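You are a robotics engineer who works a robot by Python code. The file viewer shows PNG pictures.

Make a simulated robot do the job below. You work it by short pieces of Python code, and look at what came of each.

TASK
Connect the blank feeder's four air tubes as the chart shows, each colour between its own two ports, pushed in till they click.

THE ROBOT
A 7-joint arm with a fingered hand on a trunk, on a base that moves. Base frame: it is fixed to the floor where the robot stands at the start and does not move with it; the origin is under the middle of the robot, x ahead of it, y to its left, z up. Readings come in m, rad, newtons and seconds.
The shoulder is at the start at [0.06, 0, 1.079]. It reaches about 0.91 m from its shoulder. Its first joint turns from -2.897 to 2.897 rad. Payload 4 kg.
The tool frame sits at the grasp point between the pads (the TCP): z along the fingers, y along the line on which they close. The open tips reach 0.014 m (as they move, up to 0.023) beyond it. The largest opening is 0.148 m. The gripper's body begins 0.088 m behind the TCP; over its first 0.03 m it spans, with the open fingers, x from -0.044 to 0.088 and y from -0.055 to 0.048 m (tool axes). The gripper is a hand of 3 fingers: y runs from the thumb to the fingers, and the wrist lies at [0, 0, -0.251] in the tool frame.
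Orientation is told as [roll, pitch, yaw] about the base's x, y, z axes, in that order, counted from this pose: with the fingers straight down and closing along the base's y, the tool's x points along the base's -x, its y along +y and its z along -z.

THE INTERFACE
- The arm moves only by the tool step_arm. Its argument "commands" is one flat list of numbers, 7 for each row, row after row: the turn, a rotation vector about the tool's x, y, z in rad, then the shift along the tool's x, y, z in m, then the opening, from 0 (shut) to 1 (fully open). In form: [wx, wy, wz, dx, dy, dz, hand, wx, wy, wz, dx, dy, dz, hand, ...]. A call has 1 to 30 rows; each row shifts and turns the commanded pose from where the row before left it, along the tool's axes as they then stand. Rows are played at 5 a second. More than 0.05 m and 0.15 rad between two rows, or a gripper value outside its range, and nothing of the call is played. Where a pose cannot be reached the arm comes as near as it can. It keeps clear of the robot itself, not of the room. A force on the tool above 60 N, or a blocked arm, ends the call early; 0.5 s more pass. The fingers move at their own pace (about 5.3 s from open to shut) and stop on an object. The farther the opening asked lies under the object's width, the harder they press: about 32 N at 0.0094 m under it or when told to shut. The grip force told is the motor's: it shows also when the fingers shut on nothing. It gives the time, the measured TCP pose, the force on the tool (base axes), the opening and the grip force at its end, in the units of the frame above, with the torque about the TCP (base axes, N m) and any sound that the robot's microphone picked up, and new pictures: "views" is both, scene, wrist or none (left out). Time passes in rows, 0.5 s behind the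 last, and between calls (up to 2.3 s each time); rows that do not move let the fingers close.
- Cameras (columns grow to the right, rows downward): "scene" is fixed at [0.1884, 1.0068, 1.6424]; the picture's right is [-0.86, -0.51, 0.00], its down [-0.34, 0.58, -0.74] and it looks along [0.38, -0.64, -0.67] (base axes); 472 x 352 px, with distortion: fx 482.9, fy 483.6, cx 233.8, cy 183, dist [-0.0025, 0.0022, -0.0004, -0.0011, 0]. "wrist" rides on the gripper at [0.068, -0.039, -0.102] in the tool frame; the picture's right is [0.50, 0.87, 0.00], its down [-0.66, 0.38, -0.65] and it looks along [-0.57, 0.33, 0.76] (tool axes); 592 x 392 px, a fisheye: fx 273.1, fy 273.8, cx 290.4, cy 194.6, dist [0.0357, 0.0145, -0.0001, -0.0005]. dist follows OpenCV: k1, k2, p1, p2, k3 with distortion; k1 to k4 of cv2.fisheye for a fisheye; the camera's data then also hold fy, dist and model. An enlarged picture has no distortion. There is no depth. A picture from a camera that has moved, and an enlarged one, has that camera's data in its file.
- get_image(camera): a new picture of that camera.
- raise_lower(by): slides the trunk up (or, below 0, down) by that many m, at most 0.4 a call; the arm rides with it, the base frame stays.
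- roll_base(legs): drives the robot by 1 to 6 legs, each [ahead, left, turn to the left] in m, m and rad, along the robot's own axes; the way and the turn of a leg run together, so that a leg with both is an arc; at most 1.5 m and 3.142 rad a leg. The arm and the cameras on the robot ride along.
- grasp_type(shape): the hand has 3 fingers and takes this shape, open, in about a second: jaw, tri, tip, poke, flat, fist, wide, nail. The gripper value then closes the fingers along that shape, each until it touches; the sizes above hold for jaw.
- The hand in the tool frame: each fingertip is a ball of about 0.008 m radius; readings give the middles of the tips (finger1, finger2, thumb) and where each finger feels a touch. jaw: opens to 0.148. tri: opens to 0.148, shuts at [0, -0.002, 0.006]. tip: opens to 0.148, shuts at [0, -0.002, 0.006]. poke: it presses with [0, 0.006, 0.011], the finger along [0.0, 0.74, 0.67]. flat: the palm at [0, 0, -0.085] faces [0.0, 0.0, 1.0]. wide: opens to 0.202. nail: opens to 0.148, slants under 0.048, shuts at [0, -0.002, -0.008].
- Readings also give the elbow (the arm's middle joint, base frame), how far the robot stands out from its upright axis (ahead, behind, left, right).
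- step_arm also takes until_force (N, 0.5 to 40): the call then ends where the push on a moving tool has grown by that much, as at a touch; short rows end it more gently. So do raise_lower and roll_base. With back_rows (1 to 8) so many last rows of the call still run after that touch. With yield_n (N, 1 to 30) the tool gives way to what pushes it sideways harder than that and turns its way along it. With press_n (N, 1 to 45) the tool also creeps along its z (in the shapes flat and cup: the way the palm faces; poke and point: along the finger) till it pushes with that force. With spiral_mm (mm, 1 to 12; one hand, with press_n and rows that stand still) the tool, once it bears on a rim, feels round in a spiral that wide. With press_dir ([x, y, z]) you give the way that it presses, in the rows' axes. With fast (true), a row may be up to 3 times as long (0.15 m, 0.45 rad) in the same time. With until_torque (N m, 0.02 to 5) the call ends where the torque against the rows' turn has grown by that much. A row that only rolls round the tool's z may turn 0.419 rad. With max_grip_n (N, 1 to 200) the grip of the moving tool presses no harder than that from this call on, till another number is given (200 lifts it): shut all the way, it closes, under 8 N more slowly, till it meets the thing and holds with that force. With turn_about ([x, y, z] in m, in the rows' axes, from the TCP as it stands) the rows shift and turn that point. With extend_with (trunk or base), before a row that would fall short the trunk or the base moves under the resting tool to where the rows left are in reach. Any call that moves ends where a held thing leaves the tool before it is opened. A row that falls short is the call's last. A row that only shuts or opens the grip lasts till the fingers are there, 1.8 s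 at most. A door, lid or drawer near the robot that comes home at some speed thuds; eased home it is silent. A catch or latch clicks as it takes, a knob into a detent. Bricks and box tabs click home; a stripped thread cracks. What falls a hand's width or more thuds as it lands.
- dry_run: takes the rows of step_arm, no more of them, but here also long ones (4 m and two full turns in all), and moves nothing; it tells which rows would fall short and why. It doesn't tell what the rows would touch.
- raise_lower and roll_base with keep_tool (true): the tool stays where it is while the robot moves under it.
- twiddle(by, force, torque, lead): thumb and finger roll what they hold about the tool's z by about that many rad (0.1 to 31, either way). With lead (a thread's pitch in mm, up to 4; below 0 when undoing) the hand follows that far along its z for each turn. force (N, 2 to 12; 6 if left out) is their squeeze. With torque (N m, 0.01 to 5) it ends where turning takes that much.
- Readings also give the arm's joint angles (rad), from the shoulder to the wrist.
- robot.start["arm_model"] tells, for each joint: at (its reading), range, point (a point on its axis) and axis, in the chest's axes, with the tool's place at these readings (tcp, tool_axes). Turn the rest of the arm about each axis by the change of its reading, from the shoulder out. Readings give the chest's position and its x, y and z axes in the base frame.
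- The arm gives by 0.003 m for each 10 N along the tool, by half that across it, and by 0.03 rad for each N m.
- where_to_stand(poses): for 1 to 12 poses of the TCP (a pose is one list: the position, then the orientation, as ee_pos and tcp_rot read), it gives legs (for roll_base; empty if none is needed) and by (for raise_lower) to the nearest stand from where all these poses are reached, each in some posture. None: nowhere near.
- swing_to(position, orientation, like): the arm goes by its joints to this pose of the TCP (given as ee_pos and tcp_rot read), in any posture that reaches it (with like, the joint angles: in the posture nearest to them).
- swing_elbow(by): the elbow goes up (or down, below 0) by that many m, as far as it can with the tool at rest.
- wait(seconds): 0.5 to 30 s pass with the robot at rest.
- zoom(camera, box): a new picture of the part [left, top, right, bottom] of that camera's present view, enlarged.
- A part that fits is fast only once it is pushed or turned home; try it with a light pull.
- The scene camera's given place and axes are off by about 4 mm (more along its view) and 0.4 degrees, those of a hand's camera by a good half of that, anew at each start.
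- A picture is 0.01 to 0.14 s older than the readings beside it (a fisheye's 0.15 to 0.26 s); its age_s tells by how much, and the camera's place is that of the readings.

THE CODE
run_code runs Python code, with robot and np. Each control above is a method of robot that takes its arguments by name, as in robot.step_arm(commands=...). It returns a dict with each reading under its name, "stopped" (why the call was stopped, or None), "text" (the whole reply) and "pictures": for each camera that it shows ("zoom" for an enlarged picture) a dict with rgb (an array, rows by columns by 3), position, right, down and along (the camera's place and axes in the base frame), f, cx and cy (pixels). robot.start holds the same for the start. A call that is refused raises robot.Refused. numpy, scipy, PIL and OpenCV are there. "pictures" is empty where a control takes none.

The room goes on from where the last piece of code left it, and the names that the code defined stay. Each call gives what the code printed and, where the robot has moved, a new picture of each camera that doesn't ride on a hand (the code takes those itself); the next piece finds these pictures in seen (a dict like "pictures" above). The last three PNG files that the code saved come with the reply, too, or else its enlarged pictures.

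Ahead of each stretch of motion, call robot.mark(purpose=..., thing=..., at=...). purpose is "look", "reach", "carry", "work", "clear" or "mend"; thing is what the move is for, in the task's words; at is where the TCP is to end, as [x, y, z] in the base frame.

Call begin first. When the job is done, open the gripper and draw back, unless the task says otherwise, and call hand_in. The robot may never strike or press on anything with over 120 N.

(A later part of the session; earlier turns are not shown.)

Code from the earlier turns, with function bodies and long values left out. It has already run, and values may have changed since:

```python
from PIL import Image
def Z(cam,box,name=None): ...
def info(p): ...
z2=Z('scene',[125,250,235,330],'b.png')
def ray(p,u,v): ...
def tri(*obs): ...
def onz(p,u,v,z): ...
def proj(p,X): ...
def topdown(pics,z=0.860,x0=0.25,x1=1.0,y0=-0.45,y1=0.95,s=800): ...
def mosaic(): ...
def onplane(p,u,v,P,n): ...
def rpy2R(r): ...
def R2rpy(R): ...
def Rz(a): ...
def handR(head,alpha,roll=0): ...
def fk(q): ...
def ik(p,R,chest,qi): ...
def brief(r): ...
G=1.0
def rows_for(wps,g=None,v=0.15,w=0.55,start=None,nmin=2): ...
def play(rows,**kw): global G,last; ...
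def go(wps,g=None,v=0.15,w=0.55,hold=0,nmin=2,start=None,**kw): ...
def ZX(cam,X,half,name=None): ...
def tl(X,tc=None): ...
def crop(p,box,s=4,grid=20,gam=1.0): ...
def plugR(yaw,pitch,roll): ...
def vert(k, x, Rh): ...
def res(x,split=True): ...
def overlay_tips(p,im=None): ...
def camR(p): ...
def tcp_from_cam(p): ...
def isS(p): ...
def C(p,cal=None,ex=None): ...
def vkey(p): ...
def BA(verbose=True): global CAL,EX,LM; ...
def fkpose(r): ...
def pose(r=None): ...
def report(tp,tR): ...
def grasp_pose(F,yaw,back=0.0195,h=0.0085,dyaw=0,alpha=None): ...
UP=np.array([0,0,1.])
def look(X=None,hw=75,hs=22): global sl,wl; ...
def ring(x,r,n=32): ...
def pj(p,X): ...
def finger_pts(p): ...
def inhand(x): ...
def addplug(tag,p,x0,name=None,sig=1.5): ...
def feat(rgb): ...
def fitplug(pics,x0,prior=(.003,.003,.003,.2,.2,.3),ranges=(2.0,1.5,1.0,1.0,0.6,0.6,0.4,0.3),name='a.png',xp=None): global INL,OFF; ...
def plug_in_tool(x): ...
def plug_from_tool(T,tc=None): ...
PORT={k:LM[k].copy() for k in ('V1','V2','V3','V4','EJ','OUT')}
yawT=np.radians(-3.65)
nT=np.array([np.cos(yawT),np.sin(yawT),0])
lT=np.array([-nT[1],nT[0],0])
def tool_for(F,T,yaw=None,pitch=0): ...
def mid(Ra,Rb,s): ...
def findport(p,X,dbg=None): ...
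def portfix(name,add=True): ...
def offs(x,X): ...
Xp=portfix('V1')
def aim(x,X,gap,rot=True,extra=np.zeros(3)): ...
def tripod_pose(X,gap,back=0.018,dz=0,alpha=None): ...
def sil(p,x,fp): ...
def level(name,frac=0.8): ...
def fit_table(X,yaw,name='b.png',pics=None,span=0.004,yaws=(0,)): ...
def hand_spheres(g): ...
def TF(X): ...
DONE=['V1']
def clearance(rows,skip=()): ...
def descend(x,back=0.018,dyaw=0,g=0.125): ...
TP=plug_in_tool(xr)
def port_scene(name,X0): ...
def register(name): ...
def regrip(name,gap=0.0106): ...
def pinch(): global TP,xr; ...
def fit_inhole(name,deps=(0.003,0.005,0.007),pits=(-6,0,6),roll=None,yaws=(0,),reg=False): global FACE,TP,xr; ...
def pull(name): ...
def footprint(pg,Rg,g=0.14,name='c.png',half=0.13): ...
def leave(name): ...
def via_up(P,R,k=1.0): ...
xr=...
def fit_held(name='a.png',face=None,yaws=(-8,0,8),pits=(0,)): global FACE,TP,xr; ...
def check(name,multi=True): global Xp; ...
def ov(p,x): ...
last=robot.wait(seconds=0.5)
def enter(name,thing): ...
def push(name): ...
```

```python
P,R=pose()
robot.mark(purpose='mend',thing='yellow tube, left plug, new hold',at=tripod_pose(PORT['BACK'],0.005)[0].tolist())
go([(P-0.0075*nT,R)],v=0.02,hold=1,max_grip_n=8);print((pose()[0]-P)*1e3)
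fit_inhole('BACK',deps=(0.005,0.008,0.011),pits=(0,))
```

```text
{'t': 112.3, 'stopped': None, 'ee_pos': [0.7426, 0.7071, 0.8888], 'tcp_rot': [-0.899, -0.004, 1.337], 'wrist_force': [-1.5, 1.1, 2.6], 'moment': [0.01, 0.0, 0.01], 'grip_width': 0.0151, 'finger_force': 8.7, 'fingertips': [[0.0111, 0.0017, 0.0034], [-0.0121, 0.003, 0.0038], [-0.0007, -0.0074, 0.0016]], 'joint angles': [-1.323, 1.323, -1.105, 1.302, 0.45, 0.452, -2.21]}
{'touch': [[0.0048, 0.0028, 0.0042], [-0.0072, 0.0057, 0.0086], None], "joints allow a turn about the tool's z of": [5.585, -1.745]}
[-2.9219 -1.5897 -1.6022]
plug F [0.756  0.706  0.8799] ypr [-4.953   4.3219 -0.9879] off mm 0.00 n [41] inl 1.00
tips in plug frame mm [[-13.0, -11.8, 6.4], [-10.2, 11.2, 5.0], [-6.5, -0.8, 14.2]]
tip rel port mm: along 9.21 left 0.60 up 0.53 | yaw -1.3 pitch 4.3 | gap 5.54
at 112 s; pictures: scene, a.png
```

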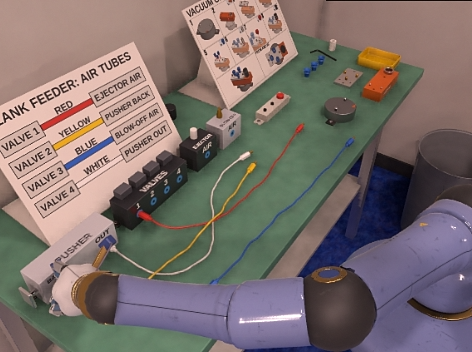

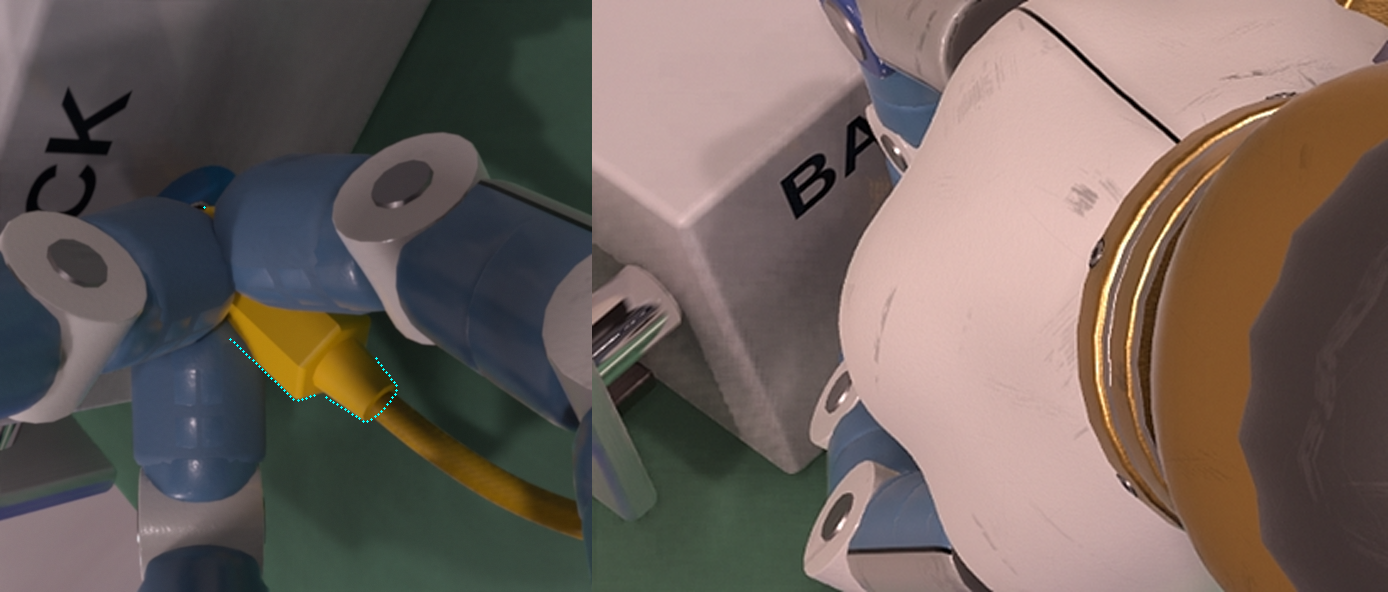

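```python
def open_back(d=0.009):
    P,R=pose();s=R.T@(-d*nT+0.002*UP)
    play([np.r_[0,0,0,s*0.35,0.11],np.r_[0,0,0,s*0.35,0.19],np.r_[0,0,0,s*0.3,0.19],np.r_[np.zeros(6),0.19]],max_grip_n=3)
open_back()
if not last.get('touch'):
    pt,Rt=tripod_pose(PORT['BACK'],0.0055,back=0.019,dz=0.0005,alpha=np.radians(22))
    rows=rows_for([(pt,Rt)],g=0.17,v=0.03,w=0.35);clearance(rows);play(rows+[np.r_[np.zeros(6),0.17]]);report(pt,Rt)
fit_inhole('BACK',deps=(0.005,0.008,0.011),pits=(0,),reg=True)
```

```text
{'t': 113.6, 'stopped': None, 'ee_pos': [0.7342, 0.7061, 0.8888], 'tcp_rot': [-0.899, -0.002, 1.336], 'wrist_force': [-1.7, -0.7, 0.1], 'moment': [0.0, -0.01, 0.0], 'grip_width': 0.029, 'finger_force': 0.0, 'fingertips': [[0.0187, 0.0112, 0.0062], [-0.0197, 0.0119, 0.0067], [-0.0002, -0.0213, 0.0054]], 'joint angles': [-1.347, 1.312, -1.107, 1.333, 0.445, 0.447, -2.204]}
{'touch': [None, None, [-0.0046, -0.0233, 0.0146]], "joints allow a turn about the tool's z of": [5.585, -1.745]}
  port px [192.2091 222.2947] r 9.44 n 45
  shift mm [ 0.5532 -0.0114  0.5098]
plug F [0.7577 0.7051 0.88  ] ypr [-3.4927  1.6138 -0.7501] off mm -0.25 n [132, 7] inl 0.98
tips in plug frame mm [[-27.4, -18.5, -2.8], [-20.8, 19.3, -3.8], [-4.1, -3.3, 22.5]]
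tip rel port mm: along 11.03 left 0.18 up -0.08 | yaw 0.2 pitch 1.6 | gap 3.76
at 114 s; pictures: scene, a.png
```

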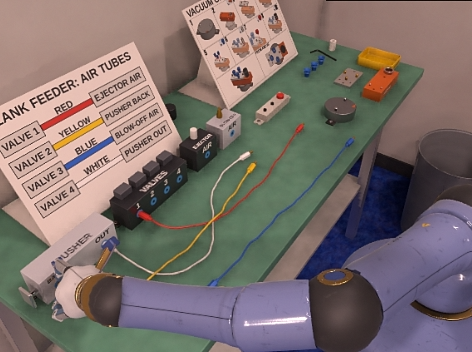

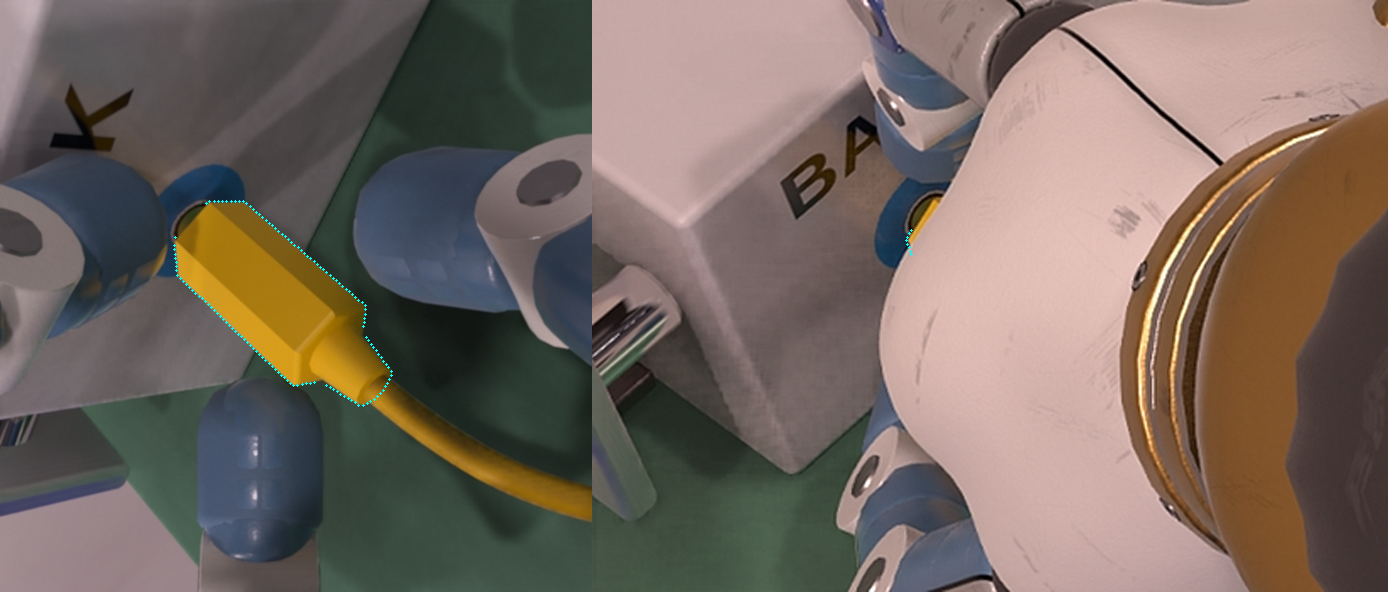

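```python
def tripod(name,gap):
    pt,Rt=tripod_pose(PORT[name],gap,back=0.0185,dz=0.001,alpha=np.radians(22))
    rows=rows_for([(pt,Rt)],g=0.15,v=0.03,w=0.35);clearance(rows);play(rows+[np.r_[np.zeros(6),0.15]]);report(pt,Rt)
    fit_inhole(name,deps=(0.0148-gap,),pits=(0,),reg=True)
tripod('BACK',0.004)
```

```text
6 rows; clearance {'table': (10.0, 5), 'blocks': (2.1, 0)}
{'t': 115.2, 'stopped': None, 'ee_pos': [0.7321, 0.7082, 0.8844], 'tcp_rot': [-1.185, 0.001, 1.508], 'wrist_force': [-0.5, 1.1, -0.5], 'moment': [0.0, 0.01, -0.02], 'grip_width': 0.0218, 'finger_force': 0.0, 'fingertips': [[0.0153, 0.01, 0.0056], [-0.016, 0.0095, 0.006], [0.0009, -0.0189, 0.0064]], 'joint angles': [-1.506, 1.499, -1.204, 1.56, 0.463, 0.042, -2.101]}
{"joints allow a turn about the tool's z of": [5.934, -2.618]}
err mm [-0.6094  1.6067  0.766 ] deg [-0.0257  0.0662  0.1095] | ee-cam [-1.1069  0.1365 -0.1705] fk-cam [-0.4421 -0.1613 -0.7649]
  port px [242.9832 207.2446] r 7.89 n 32
  shift mm [0.5417 0.3227 1.0203]
plug F [0.7561 0.706  0.8817] ypr [-3.1437  1.8859 -0.1776] off mm 0.05 n [97, 97] inl 0.92
tips in plug frame mm [[-22.3, -14.5, -7.8], [-21.5, 16.8, -7.6], [-9.7, -0.2, 18.2]]
tip rel port mm: along 9.35 left 1.08 up 1.71 | yaw 0.5 pitch 1.9 | gap 5.44
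at 115 s; pictures: scene, a.png
```

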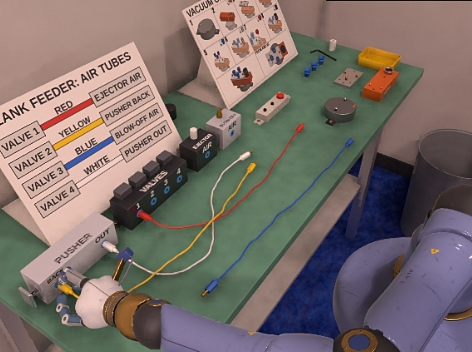

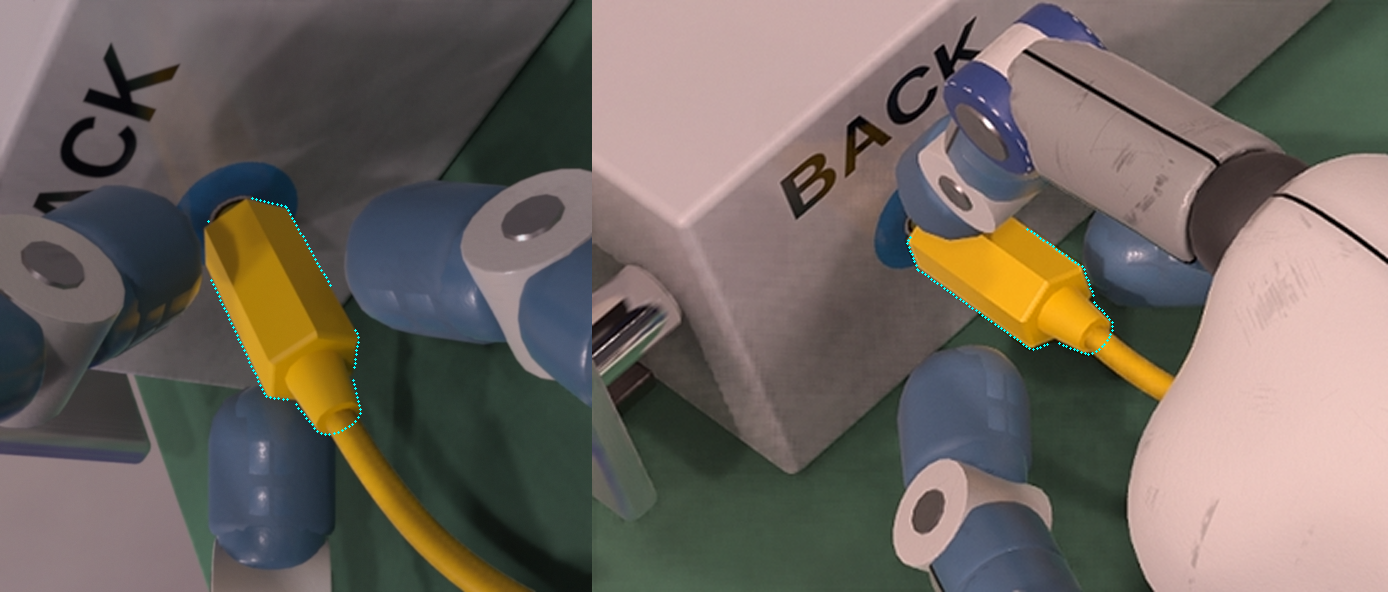

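```python
P,R=pose()
go([(P-0.0012*lT+0.0005*UP,R)],g=0.0,hold=2,max_grip_n=26)
robot.mark(purpose='work',thing='yellow tube, left plug, into PUSHER BACK',at=(P+0.005*nT).tolist())
P,R=pose()
go([(P+0.0135*nT,R)],v=0.012,until_force=21,max_grip_n=30)
fit_inhole('BACK',deps=(0.011,0.0145),pits=(0,))
```

```text
{'t': 116.9, 'stopped': None, 'ee_pos': [0.7331, 0.7061, 0.886], 'tcp_rot': [-1.187, 0.001, 1.508], 'wrist_force': [2.0, 1.6, 0.3], 'moment': [0.0, -0.03, 0.02], 'grip_width': 0.0095, 'finger_force': 26.0, 'fingertips': [[0.0101, 0.005, 0.0059], [-0.0118, 0.0048, 0.0051], [0.0001, -0.009, 0.0035]], 'joint angles': [-1.504, 1.497, -1.204, 1.562, 0.461, 0.038, -2.103]}
{'mean force': [2.52, 0.41, 0.57], 'touch': [[0.0064, 0.0046, 0.0044], [-0.0068, 0.005, 0.005], [-0.0013, -0.0051, 0.0053]], "joints allow a turn about the tool's z of": [5.934, -2.618]}
{'t': 118.5, 'stopped': None, 'ee_pos': [0.7396, 0.7078, 0.886], 'tcp_rot': [-1.182, 0.003, 1.507], 'wrist_force': [-15.0, -1.2, 0.2], 'moment': [-0.02, 0.07, -0.01], 'grip_width': 0.01, 'finger_force': 29.9, 'fingertips': [[0.0112, 0.0059, 0.0057], [-0.0122, 0.007, 0.0047], [0.0006, -0.0072, 0.0028]], 'joint angles': [-1.48, 1.494, -1.201, 1.536, 0.449, 0.045, -2.103]}
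{'touch': [[0.0061, 0.0058, 0.0049], [-0.0072, 0.0063, 0.0049], [-0.0009, -0.0025, 0.0046]], "joints allow a turn about the tool's z of": [5.934, -2.618], 'heard': 'snap'}
plug F [0.7599 0.7058 0.8824] ypr [-3.8313  0.7136 -0.3022] off mm 0.13 n [40, 45] inl 0.89
tips in plug frame mm [[-17.3, -10.8, -3.2], [-18.8, 12.6, -3.9], [-14.9, -0.2, 10.0]]
tip rel port mm: along 13.19 left 0.92 up 2.10 | yaw -0.2 pitch 0.7 | gap 1.61
at 119 s; pictures: scene, a.png
```

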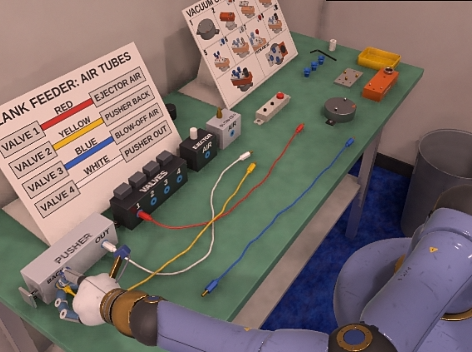

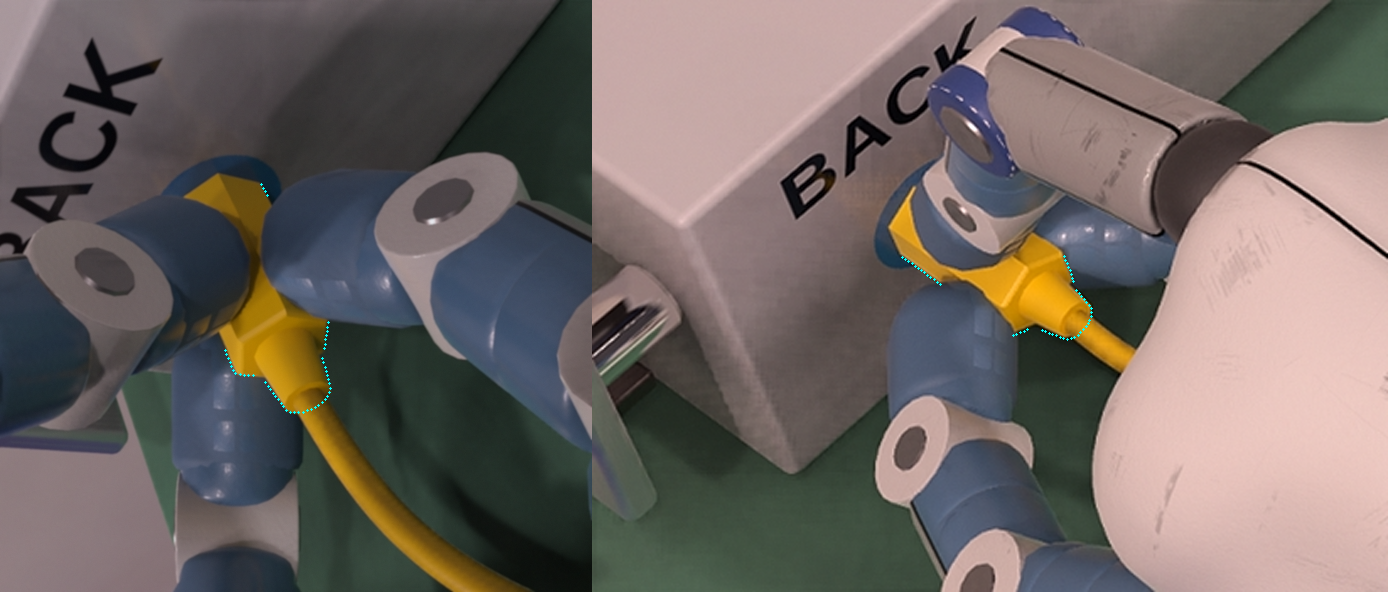

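```python
pull('BACK');DONE.append('BACK')
MP=[C(p) for p in mosaic()];Image.fromarray(topdown(MP,z=0.853)).save('c.png')
xb=fit_table(onz(C(z2),351,177,0.8573),np.radians(85))
```

```text
{'t': 119.9, 'stopped': None, 'ee_pos': [0.7382, 0.706, 0.885], 'tcp_rot': [-1.187, 0.0, 1.508], 'wrist_force': [2.9, 0.6, 0.9], 'moment': [0.02, -0.05, 0.01], 'grip_width': 0.0092, 'finger_force': 29.8, 'fingertips': [[0.01, 0.0068, 0.0059], [-0.012, 0.0053, 0.0055], [0.0009, -0.0079, 0.0039]], 'joint angles': [-1.491, 1.497, -1.204, 1.546, 0.449, 0.04, -2.096]}
{'mean force': [2.49, -0.42, 1.66], 'touch': [[0.0048, 0.0047, 0.005], [-0.0069, 0.0059, 0.0054], [-0.0008, -0.004, 0.0054]], "joints allow a turn about the tool's z of": [5.934, -2.618]}
moved mm -0.6257245785320527
plug F [0.7615 0.7048 0.8799] ypr [-4.013   0.5887  2.5178] off mm -0.02 n [41, 34] inl 0.91
tips in plug frame mm [[-19.7, -10.9, -2.7], [-19.7, 11.1, -1.2], [-16.0, -1.7, 11.6]]
tip rel port mm: along 14.84 left -0.03 up -0.44 | yaw -0.4 pitch 0.6 | gap -0.04
plug F [0.5186 0.5607 0.8573] ypr [83.6377 -0.0047  0.0723] off mm 0.00 n [171] inl 0.97
at 120 s; pictures: scene, a.png, c.png, b.png
```

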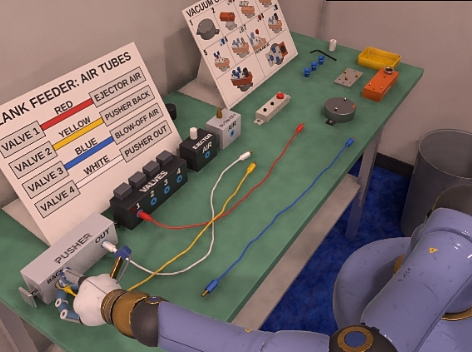

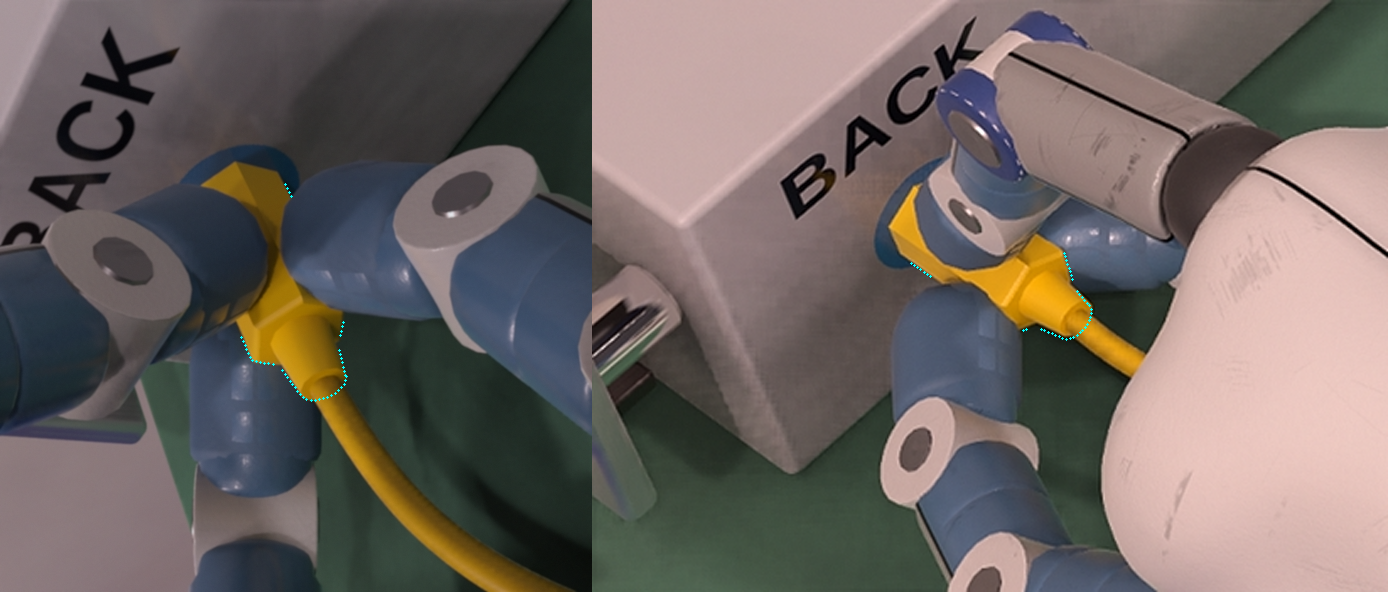

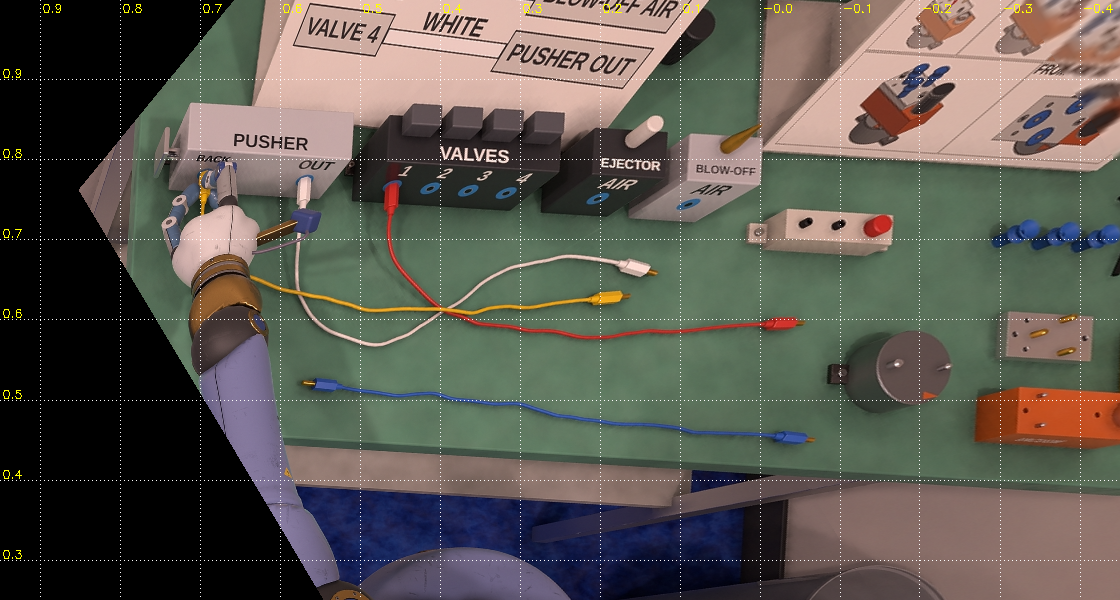

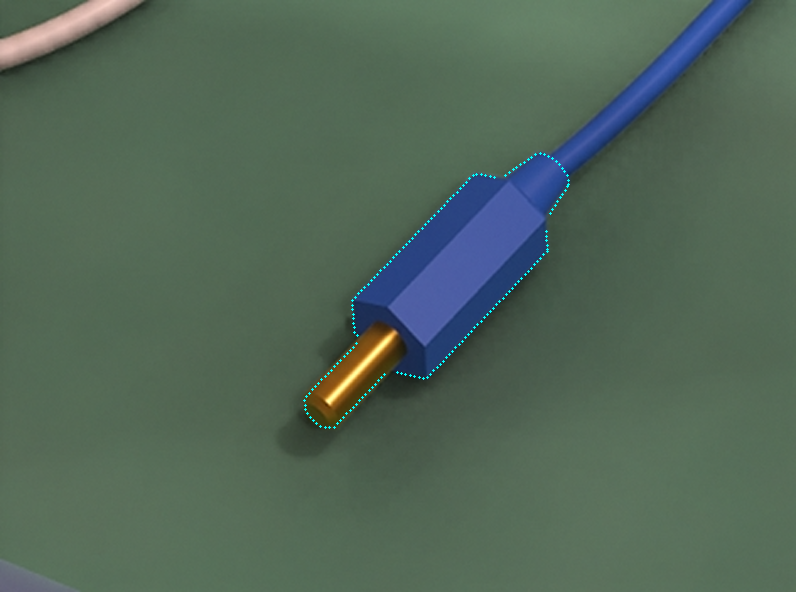

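```python
xy=fit_table([0.625,0.182],np.radians(-85),yaws=(-0.08,0.08))
pg,Rg=grasp_pose(xy[:2],xy[3],back=0.0185,h=0.0095);footprint(pg,Rg)
P,R=pose()
rows=rows_for([via_up(P,R),([0.69,0.62,0.945],mid(R,Rg,0.15)),(pg+[0.005,0.05,0.06],mid(R,Rg,0.95)),(pg+0.02*UP,Rg)],g=0.16,v=0.18,w=0.5);clearance(rows)
print(robot.dry_run(commands=np.concatenate(rows).tolist())['text'])
```

```text
plug F [0.6263 0.1842 0.8573] ypr [-85.2018   0.063    3.6491] off mm 0.00 n [135] inl 0.91
20 rows; clearance {'table': (19.1, 19), 'blocks': (6.1, 0), 'BACK': (2.5, 0)}
every row is in reach
fingertips at the last pose, as now bent (base frame): [[0.611, 0.202, 0.881], [0.633, 0.203, 0.881], [0.622, 0.196, 0.893]]
at 120 s; pictures: scene, b.png, c.png
```

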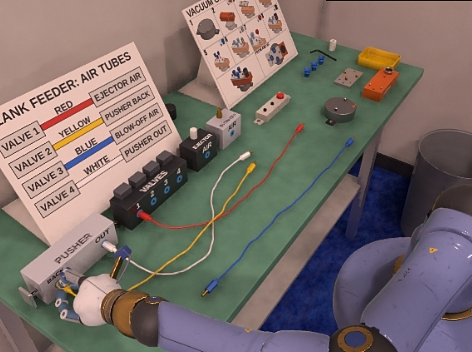

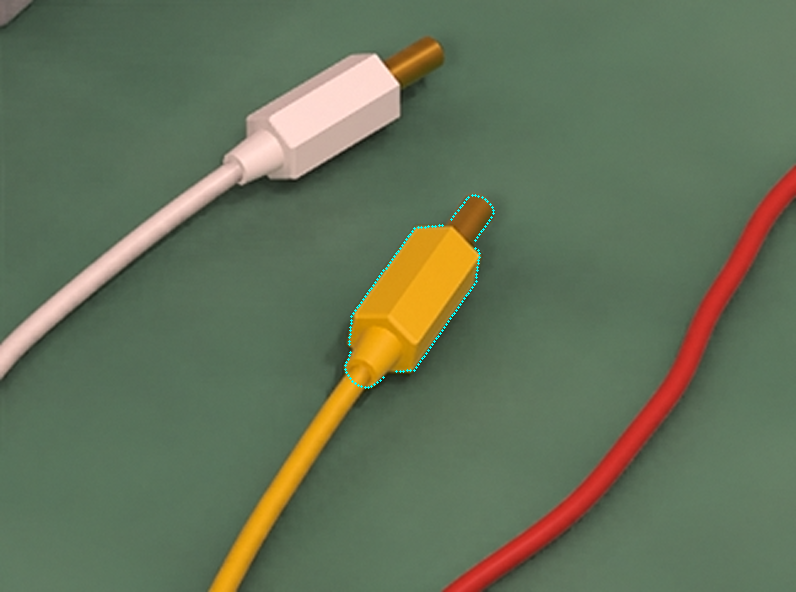

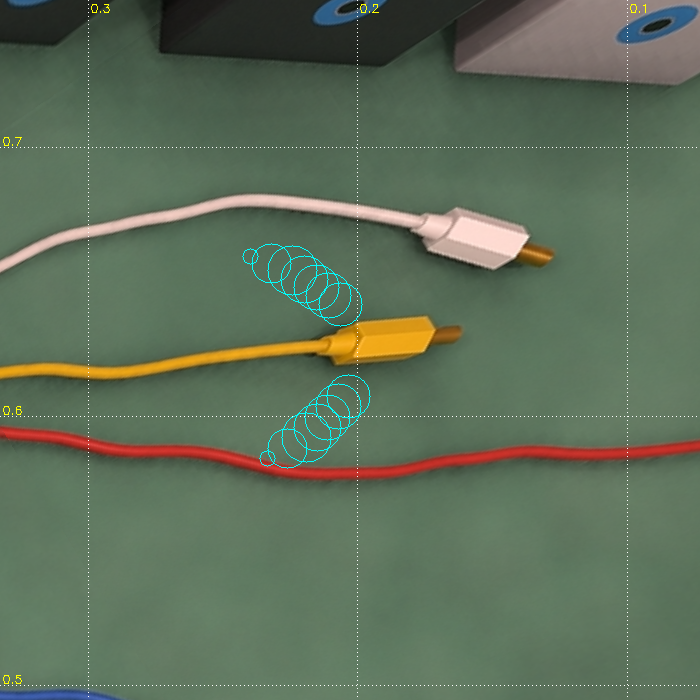

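```python
robot.mark(purpose='clear',thing='yellow tube, left plug',at=via_up(*pose())[0].tolist())
play([np.r_[np.zeros(6),0.18]]*2,max_grip_n=8)
def hover(rows,pg,Rg,x,thing):
    global xr
    robot.mark(purpose='reach',thing=thing,at=pg.tolist())
    play(rows+[np.r_[np.zeros(6),rows[-1][6]]]);report(pg+0.02*UP,Rg)
    look(x[:3]-0.012*plugR(*x[3:])[:,0]+0.008*UP,75,24);xr=fitplug([wl,sl],x,prior=(.003,.003,.0003,.1,.01,.2),ranges=(3,2.5,2,1.5,1,1,.6,.4,.3));inhand(xr)
if not last.get('touch'):
    pg,Rg=grasp_pose(xy[:2],xy[3],back=0.019,h=0.0095,dyaw=np.radians(-3));P,R=pose()
    rows=rows_for([via_up(P,R),([0.69,0.62,0.945],mid(R,Rg,0.15)),(pg+[0.005,0.05,0.06],mid(R,Rg,0.95)),(pg+0.02*UP,Rg)],g=0.155,v=0.17,w=0.5)
    hover(rows,pg,Rg,xy,'yellow tube, right plug')
```

```text
{'t': 121.3, 'stopped': None, 'ee_pos': [0.736, 0.7074, 0.885], 'tcp_rot': [-1.185, 0.0, 1.508], 'wrist_force': [-0.2, 0.6, -0.2], 'moment': [-0.02, -0.01, -0.03], 'grip_width': 0.0277, 'finger_force': 0.2, 'fingertips': [[0.0173, 0.0112, 0.0052], [-0.0178, 0.0101, 0.0064], [0.0003, -0.0209, 0.0055]], 'joint angles': [-1.494, 1.497, -1.204, 1.548, 0.45, 0.042, -2.096]}
{'mean force': [0.88, -0.25, 0.55], "joints allow a turn about the tool's z of": [5.934, -2.618]}
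{'t': 126.1, 'stopped': None, 'ee_pos': [0.623, 0.2031, 0.8893], 'tcp_rot': [-0.924, -0.005, 0.033], 'wrist_force': [-1.0, -1.1, -0.1], 'moment': [0.01, -0.02, 0.0], 'grip_width': 0.0233, 'finger_force': 0.1, 'fingertips': [[0.0172, 0.0095, 0.0069], [-0.0172, 0.0084, 0.006], [0.0004, -0.0194, 0.0065]], 'joint angles': [-0.915, 1.424, -1.326, 1.749, 0.567, 0.752, -1.899]}
{"joints allow a turn about the tool's z of": [5.236, -2.269]}
err mm [-0.7885 -1.403  -1.2999] deg [ 0.0275 -0.2205  0.0634] | ee-cam [-1.3324  1.6756  2.2489] fk-cam [-1.3464  2.3333  1.1204]
plug F [0.6261 0.1854 0.8573] ypr [-84.4883  -0.5869   7.6549] off mm -0.32 n [112, 15] inl 0.96
tips in plug frame mm [[-18.2, -17.7, 18.5], [-16.1, 16.6, 20.1], [-0.3, -2.1, 42.1]]
at 126 s; pictures: scene, a.png
```

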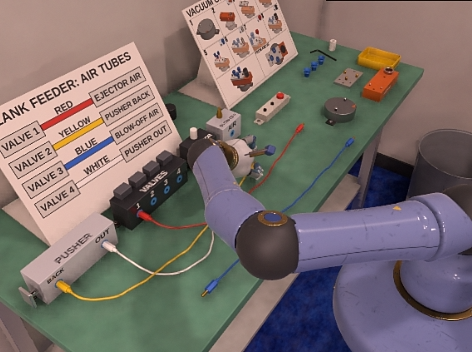

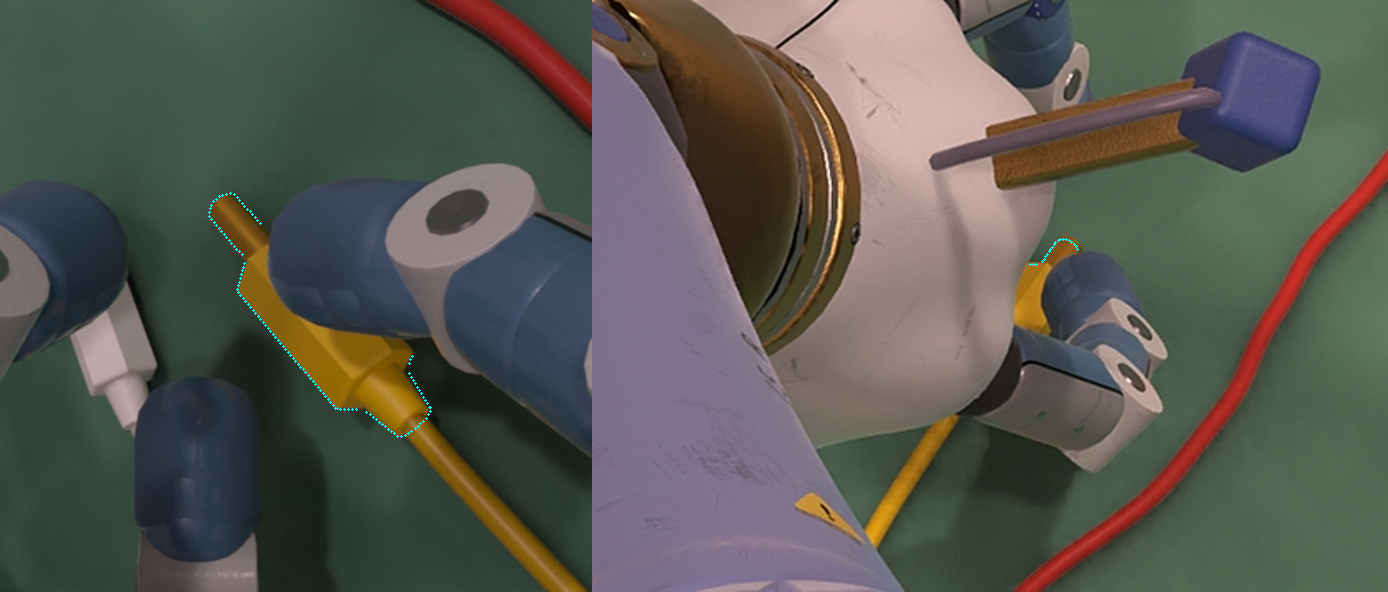

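```python
def pinch():
    global xr,TP
    look();xr=fitplug([wl,sl],xr,prior=(.003,.003,.0005,.1,.01,.2),ranges=(3,2.5,2,1.5,1,1,.6,.4,.3),name='b.png');inhand(xr)
    P,R=pose();T=np.array([plugR(xr[3],0,0).T@(P+R@t-xr[:3]) for t in np.array(last['fingertips'])[:2]])
    if T[:,2].mean()>0.0038 or abs(T[:,1].mean())>0.003 or T[:,0].mean()<-0.0235: print('NOT PINCHED');return False
    TP=plug_in_tool(xr)
    play([np.r_[np.zeros(6),0.06]]*2,max_grip_n=8)
    look();fit_held();return True
descend(xr,0.019,np.radians(-3),g=0.128);pinch()
```

```text
{'t': 129.5, 'stopped': "stopped in row 10: the force on the tool changed by as much as was asked; the commanded pose now lies on the row's line, as far along as the tool got", 'ee_pos': [0.6226, 0.2057, 0.8694], 'tcp_rot': [-0.929, 0.004, 0.041], 'wrist_force': [-0.1, -0.7, 1.5], 'moment': [-0.01, 0.0, -0.01], 'grip_width': 0.0196, 'finger_force': 0.1, 'fingertips': [[0.0147, 0.0075, 0.0069], [-0.0141, 0.0076, 0.0062], [-0.0006, -0.0178, 0.0057]], 'joint angles': [-0.92, 1.468, -1.306, 1.742, 0.595, 0.744, -1.887]}
{'touch': [[0.018, 0.0151, 0.011], [-0.0184, 0.0157, 0.0107], None], "joints allow a turn about the tool's z of": [5.236, -2.269], 'stopped in row 10': "the force on the tool changed by as much as was asked; the commanded pose now lies on the row's line, as far along as the tool got"}
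err mm [0.2324 1.5649 0.2165] deg [-0.235   0.1692 -0.1107] | ee-cam [-2.1528 -1.5434  0.1243] fk-cam [-2.8467 -0.1827 -0.3535]
plug F [0.6263 0.1868 0.8585] ypr [-84.4546  -0.3646   8.0015] off mm 3.11 n [117, 18] inl 0.96
tips in plug frame mm [[-19.8, -15.1, 0.6], [-18.8, 13.6, 0.8], [-4.9, -0.6, 21.6]]
{'t': 130.8, 'stopped': None, 'ee_pos': [0.6227, 0.2057, 0.8691], 'tcp_rot': [-0.929, 0.004, 0.041], 'wrist_force': [0.4, -0.1, 1.5], 'moment': [-0.01, -0.01, 0.01], 'grip_width': 0.015, 'finger_force': 8.2, 'fingertips': [[0.0121, 0.0037, 0.0051], [-0.0134, 0.0034, 0.0048], [0.0003, -0.01, 0.0034]], 'joint angles': [-0.92, 1.468, -1.306, 1.742, 0.595, 0.742, -1.887]}
{'mean force': [0.04, 0.12, 0.37], 'touch': [[0.0065, 0.0048, 0.0056], [-0.0077, 0.0048, 0.0055], [0.0001, -0.0032, 0.0067]], "joints allow a turn about the tool's z of": [5.236, -2.269]}
plug F [0.6274 0.1853 0.861 ] ypr [-85.3682   0.1702   8.1336] off mm -2.53 n [89, 8] inl 0.97
tips in plug frame mm [[-20.3, -13.7, 2.1], [-19.3, 11.8, 2.4], [-12.9, -2.1, 14.0]]
at 131 s; pictures: scene, b.png, a.png
```

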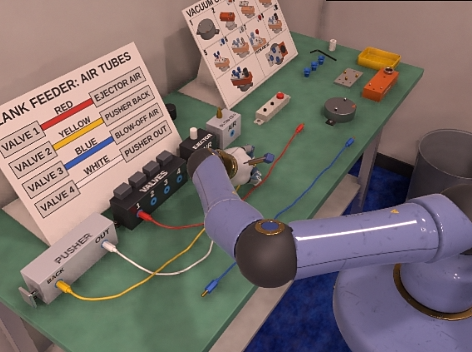

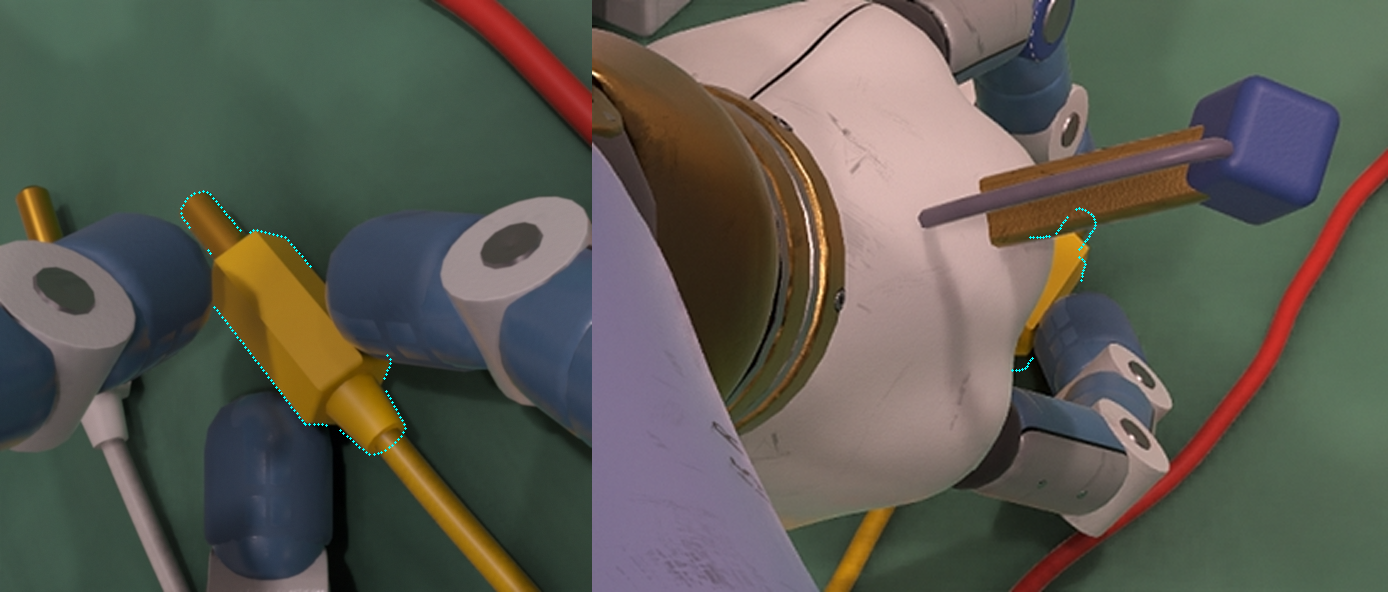

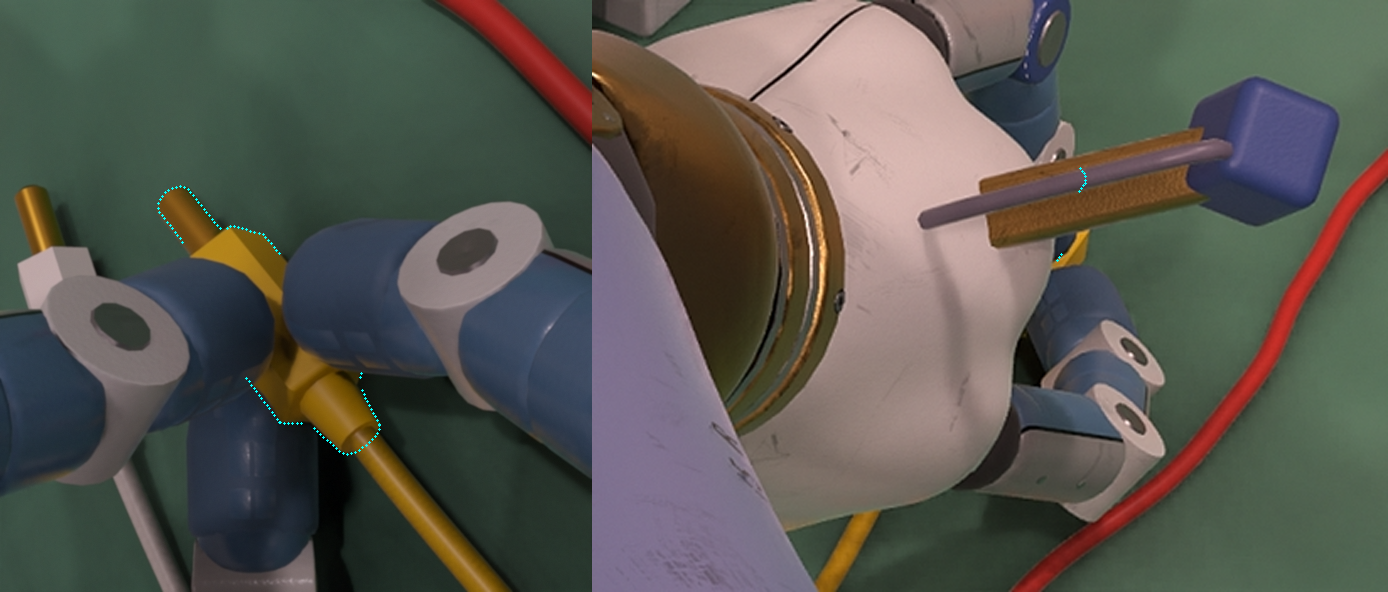

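```python
pt,Rt=tool_for(PORT['V2']-0.024*nT,TP);P,R=pose()
robot.mark(purpose='carry',thing='yellow tube, right plug, to VALVE 2',at=pt.tolist())
rows=rows_for([(P+[0.002,0.002,0.018],R),([0.675,0.26,0.905],mid(R,Rt,0.6)),([0.685,0.35,0.905],Rt),(pt-0.012*nT+0.006*UP-0.01*lT,Rt),(pt,Rt)],v=0.11,w=0.55)
print(robot.dry_run(commands=np.concatenate(rows[:30]).tolist())['text'])
if clearance(rows)>0:
    play(rows+[np.r_[np.zeros(6),G]]*2);check('V2')
    MP=[C(p) for p in mosaic()];Image.fromarray(topdown(MP,z=0.853)).save('c.png')
```

```text
every row is in reach
fingertips at the last pose, as now bent (base frame): [[0.699, 0.423, 0.883], [0.701, 0.448, 0.883], [0.706, 0.434, 0.894]]
21 rows; clearance {'table': (10.2, 0), 'V1': (7.4, 20)}
{'t': 135.6, 'stopped': None, 'ee_pos': [0.6988, 0.4345, 0.889], 'tcp_rot': [-0.926, -0.002, 1.468], 'wrist_force': [-0.4, 0.0, 0.0], 'moment': [-0.01, 0.02, 0.0], 'grip_width': 0.0151, 'finger_force': 8.3, 'fingertips': [[0.0121, 0.0037, 0.0051], [-0.0128, 0.0051, 0.0036], [-0.0001, -0.0088, 0.0029]], 'joint angles': [-0.845, 0.766, -0.682, 2.169, 0.058, -0.49, -2.585]}
{'mean force': [0.3, -0.07, -0.12], 'touch': [[0.0069, 0.0046, 0.0047], [-0.0079, 0.006, 0.0048], [-0.0003, -0.0024, 0.0078]], "joints allow a turn about the tool's z of": [6.283, -2.269]}
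  port px [237.3971 251.962 ] r 10.00 n 82
  shift mm [ 0.8194 -0.9087  0.3421]
plug F [0.7222 0.4334 0.8804] ypr [-2.9793 -0.6695  1.0145] off mm 0.08 n [70, 85] inl 0.84
tips in plug frame mm [[-22.0, -12.1, 2.6], [-22.7, 12.9, 2.4], [-15.7, -0.2, 14.0]]
tip rel port mm: along -8.24 left -1.32 up -0.31 | yaw 0.7 pitch -0.7 | gap 23.03
at 136 s; pictures: scene, a.png, c.png
```

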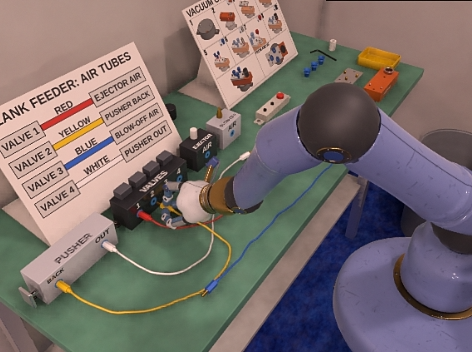

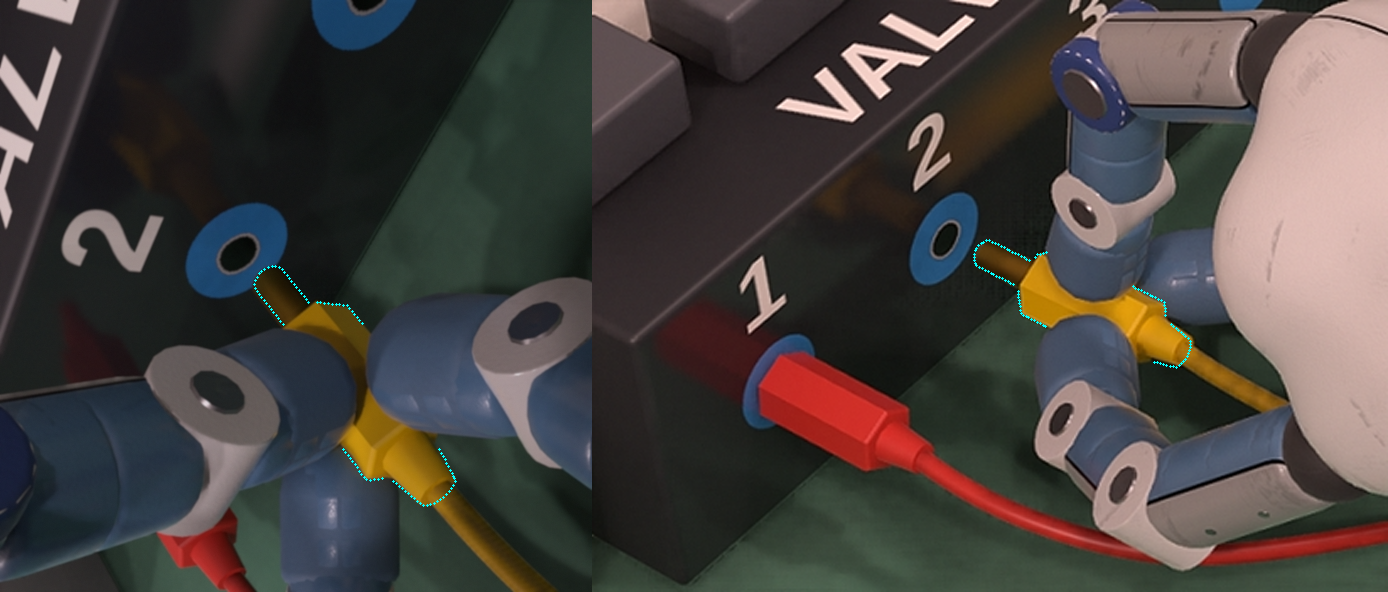

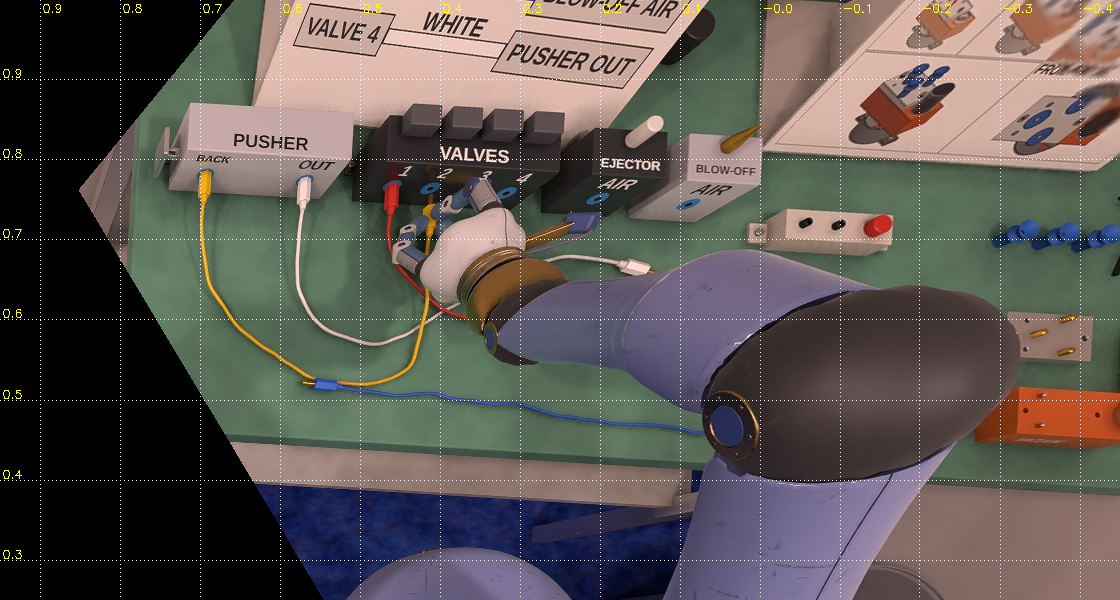

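```python
print(findport(sl,PORT['V2']),proj(C(sl),PORT['V2']))
enter('V2','yellow tube, right plug, into VALVE 2')
```

```text
port px [208.3087 141.0419] r 10.14 n 68
[208.3087 141.0419] [207.6201 140.1815]
{'t': 138.3, 'stopped': "stopped in row 10: the force on the tool changed by as much as was asked; the commanded pose now lies on the row's line, as far along as the tool got", 'ee_pos': [0.7109, 0.4358, 0.8899], 'tcp_rot': [-0.925, -0.004, 1.467], 'wrist_force': [-1.7, 0.4, -0.6], 'moment': [0.02, -0.02, -0.02], 'grip_width': 0.0161, 'finger_force': 8.0, 'fingertips': [[0.0119, 0.0038, 0.0043], [-0.0128, 0.0051, 0.0036], [-0.0003, -0.0073, 0.0019]], 'joint angles': [-0.824, 0.78, -0.675, 2.122, 0.042, -0.463, -2.576]}
{'touch': [[0.0072, 0.0051, 0.0046], [-0.0066, 0.0068, 0.0049], [-0.0002, -0.002, 0.0062]], "joints allow a turn about the tool's z of": [6.283, -2.269], 'stopped in row 10': "the force on the tool changed by as much as was asked; the commanded pose now lies on the row's line, as far along as the tool got"}
  port px [200.0735 213.4902] r 9.72 n 68
  shift mm [-0.4019 -0.415  -0.6413]
plug F [0.7351 0.4341 0.8806] ypr [-3.7747 -1.4226  4.7425] off mm -0.01 n [51, 58] inl 0.87
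tips in plug frame mm [[-21.6, -11.9, 3.3], [-22.0, 12.8, 2.8], [-16.7, 0.1, 13.8]]
tip rel port mm: along 4.63 left 0.03 up -0.23 | yaw -0.1 pitch -1.4 | gap 10.16
at 138 s; pictures: scene, a.png
```

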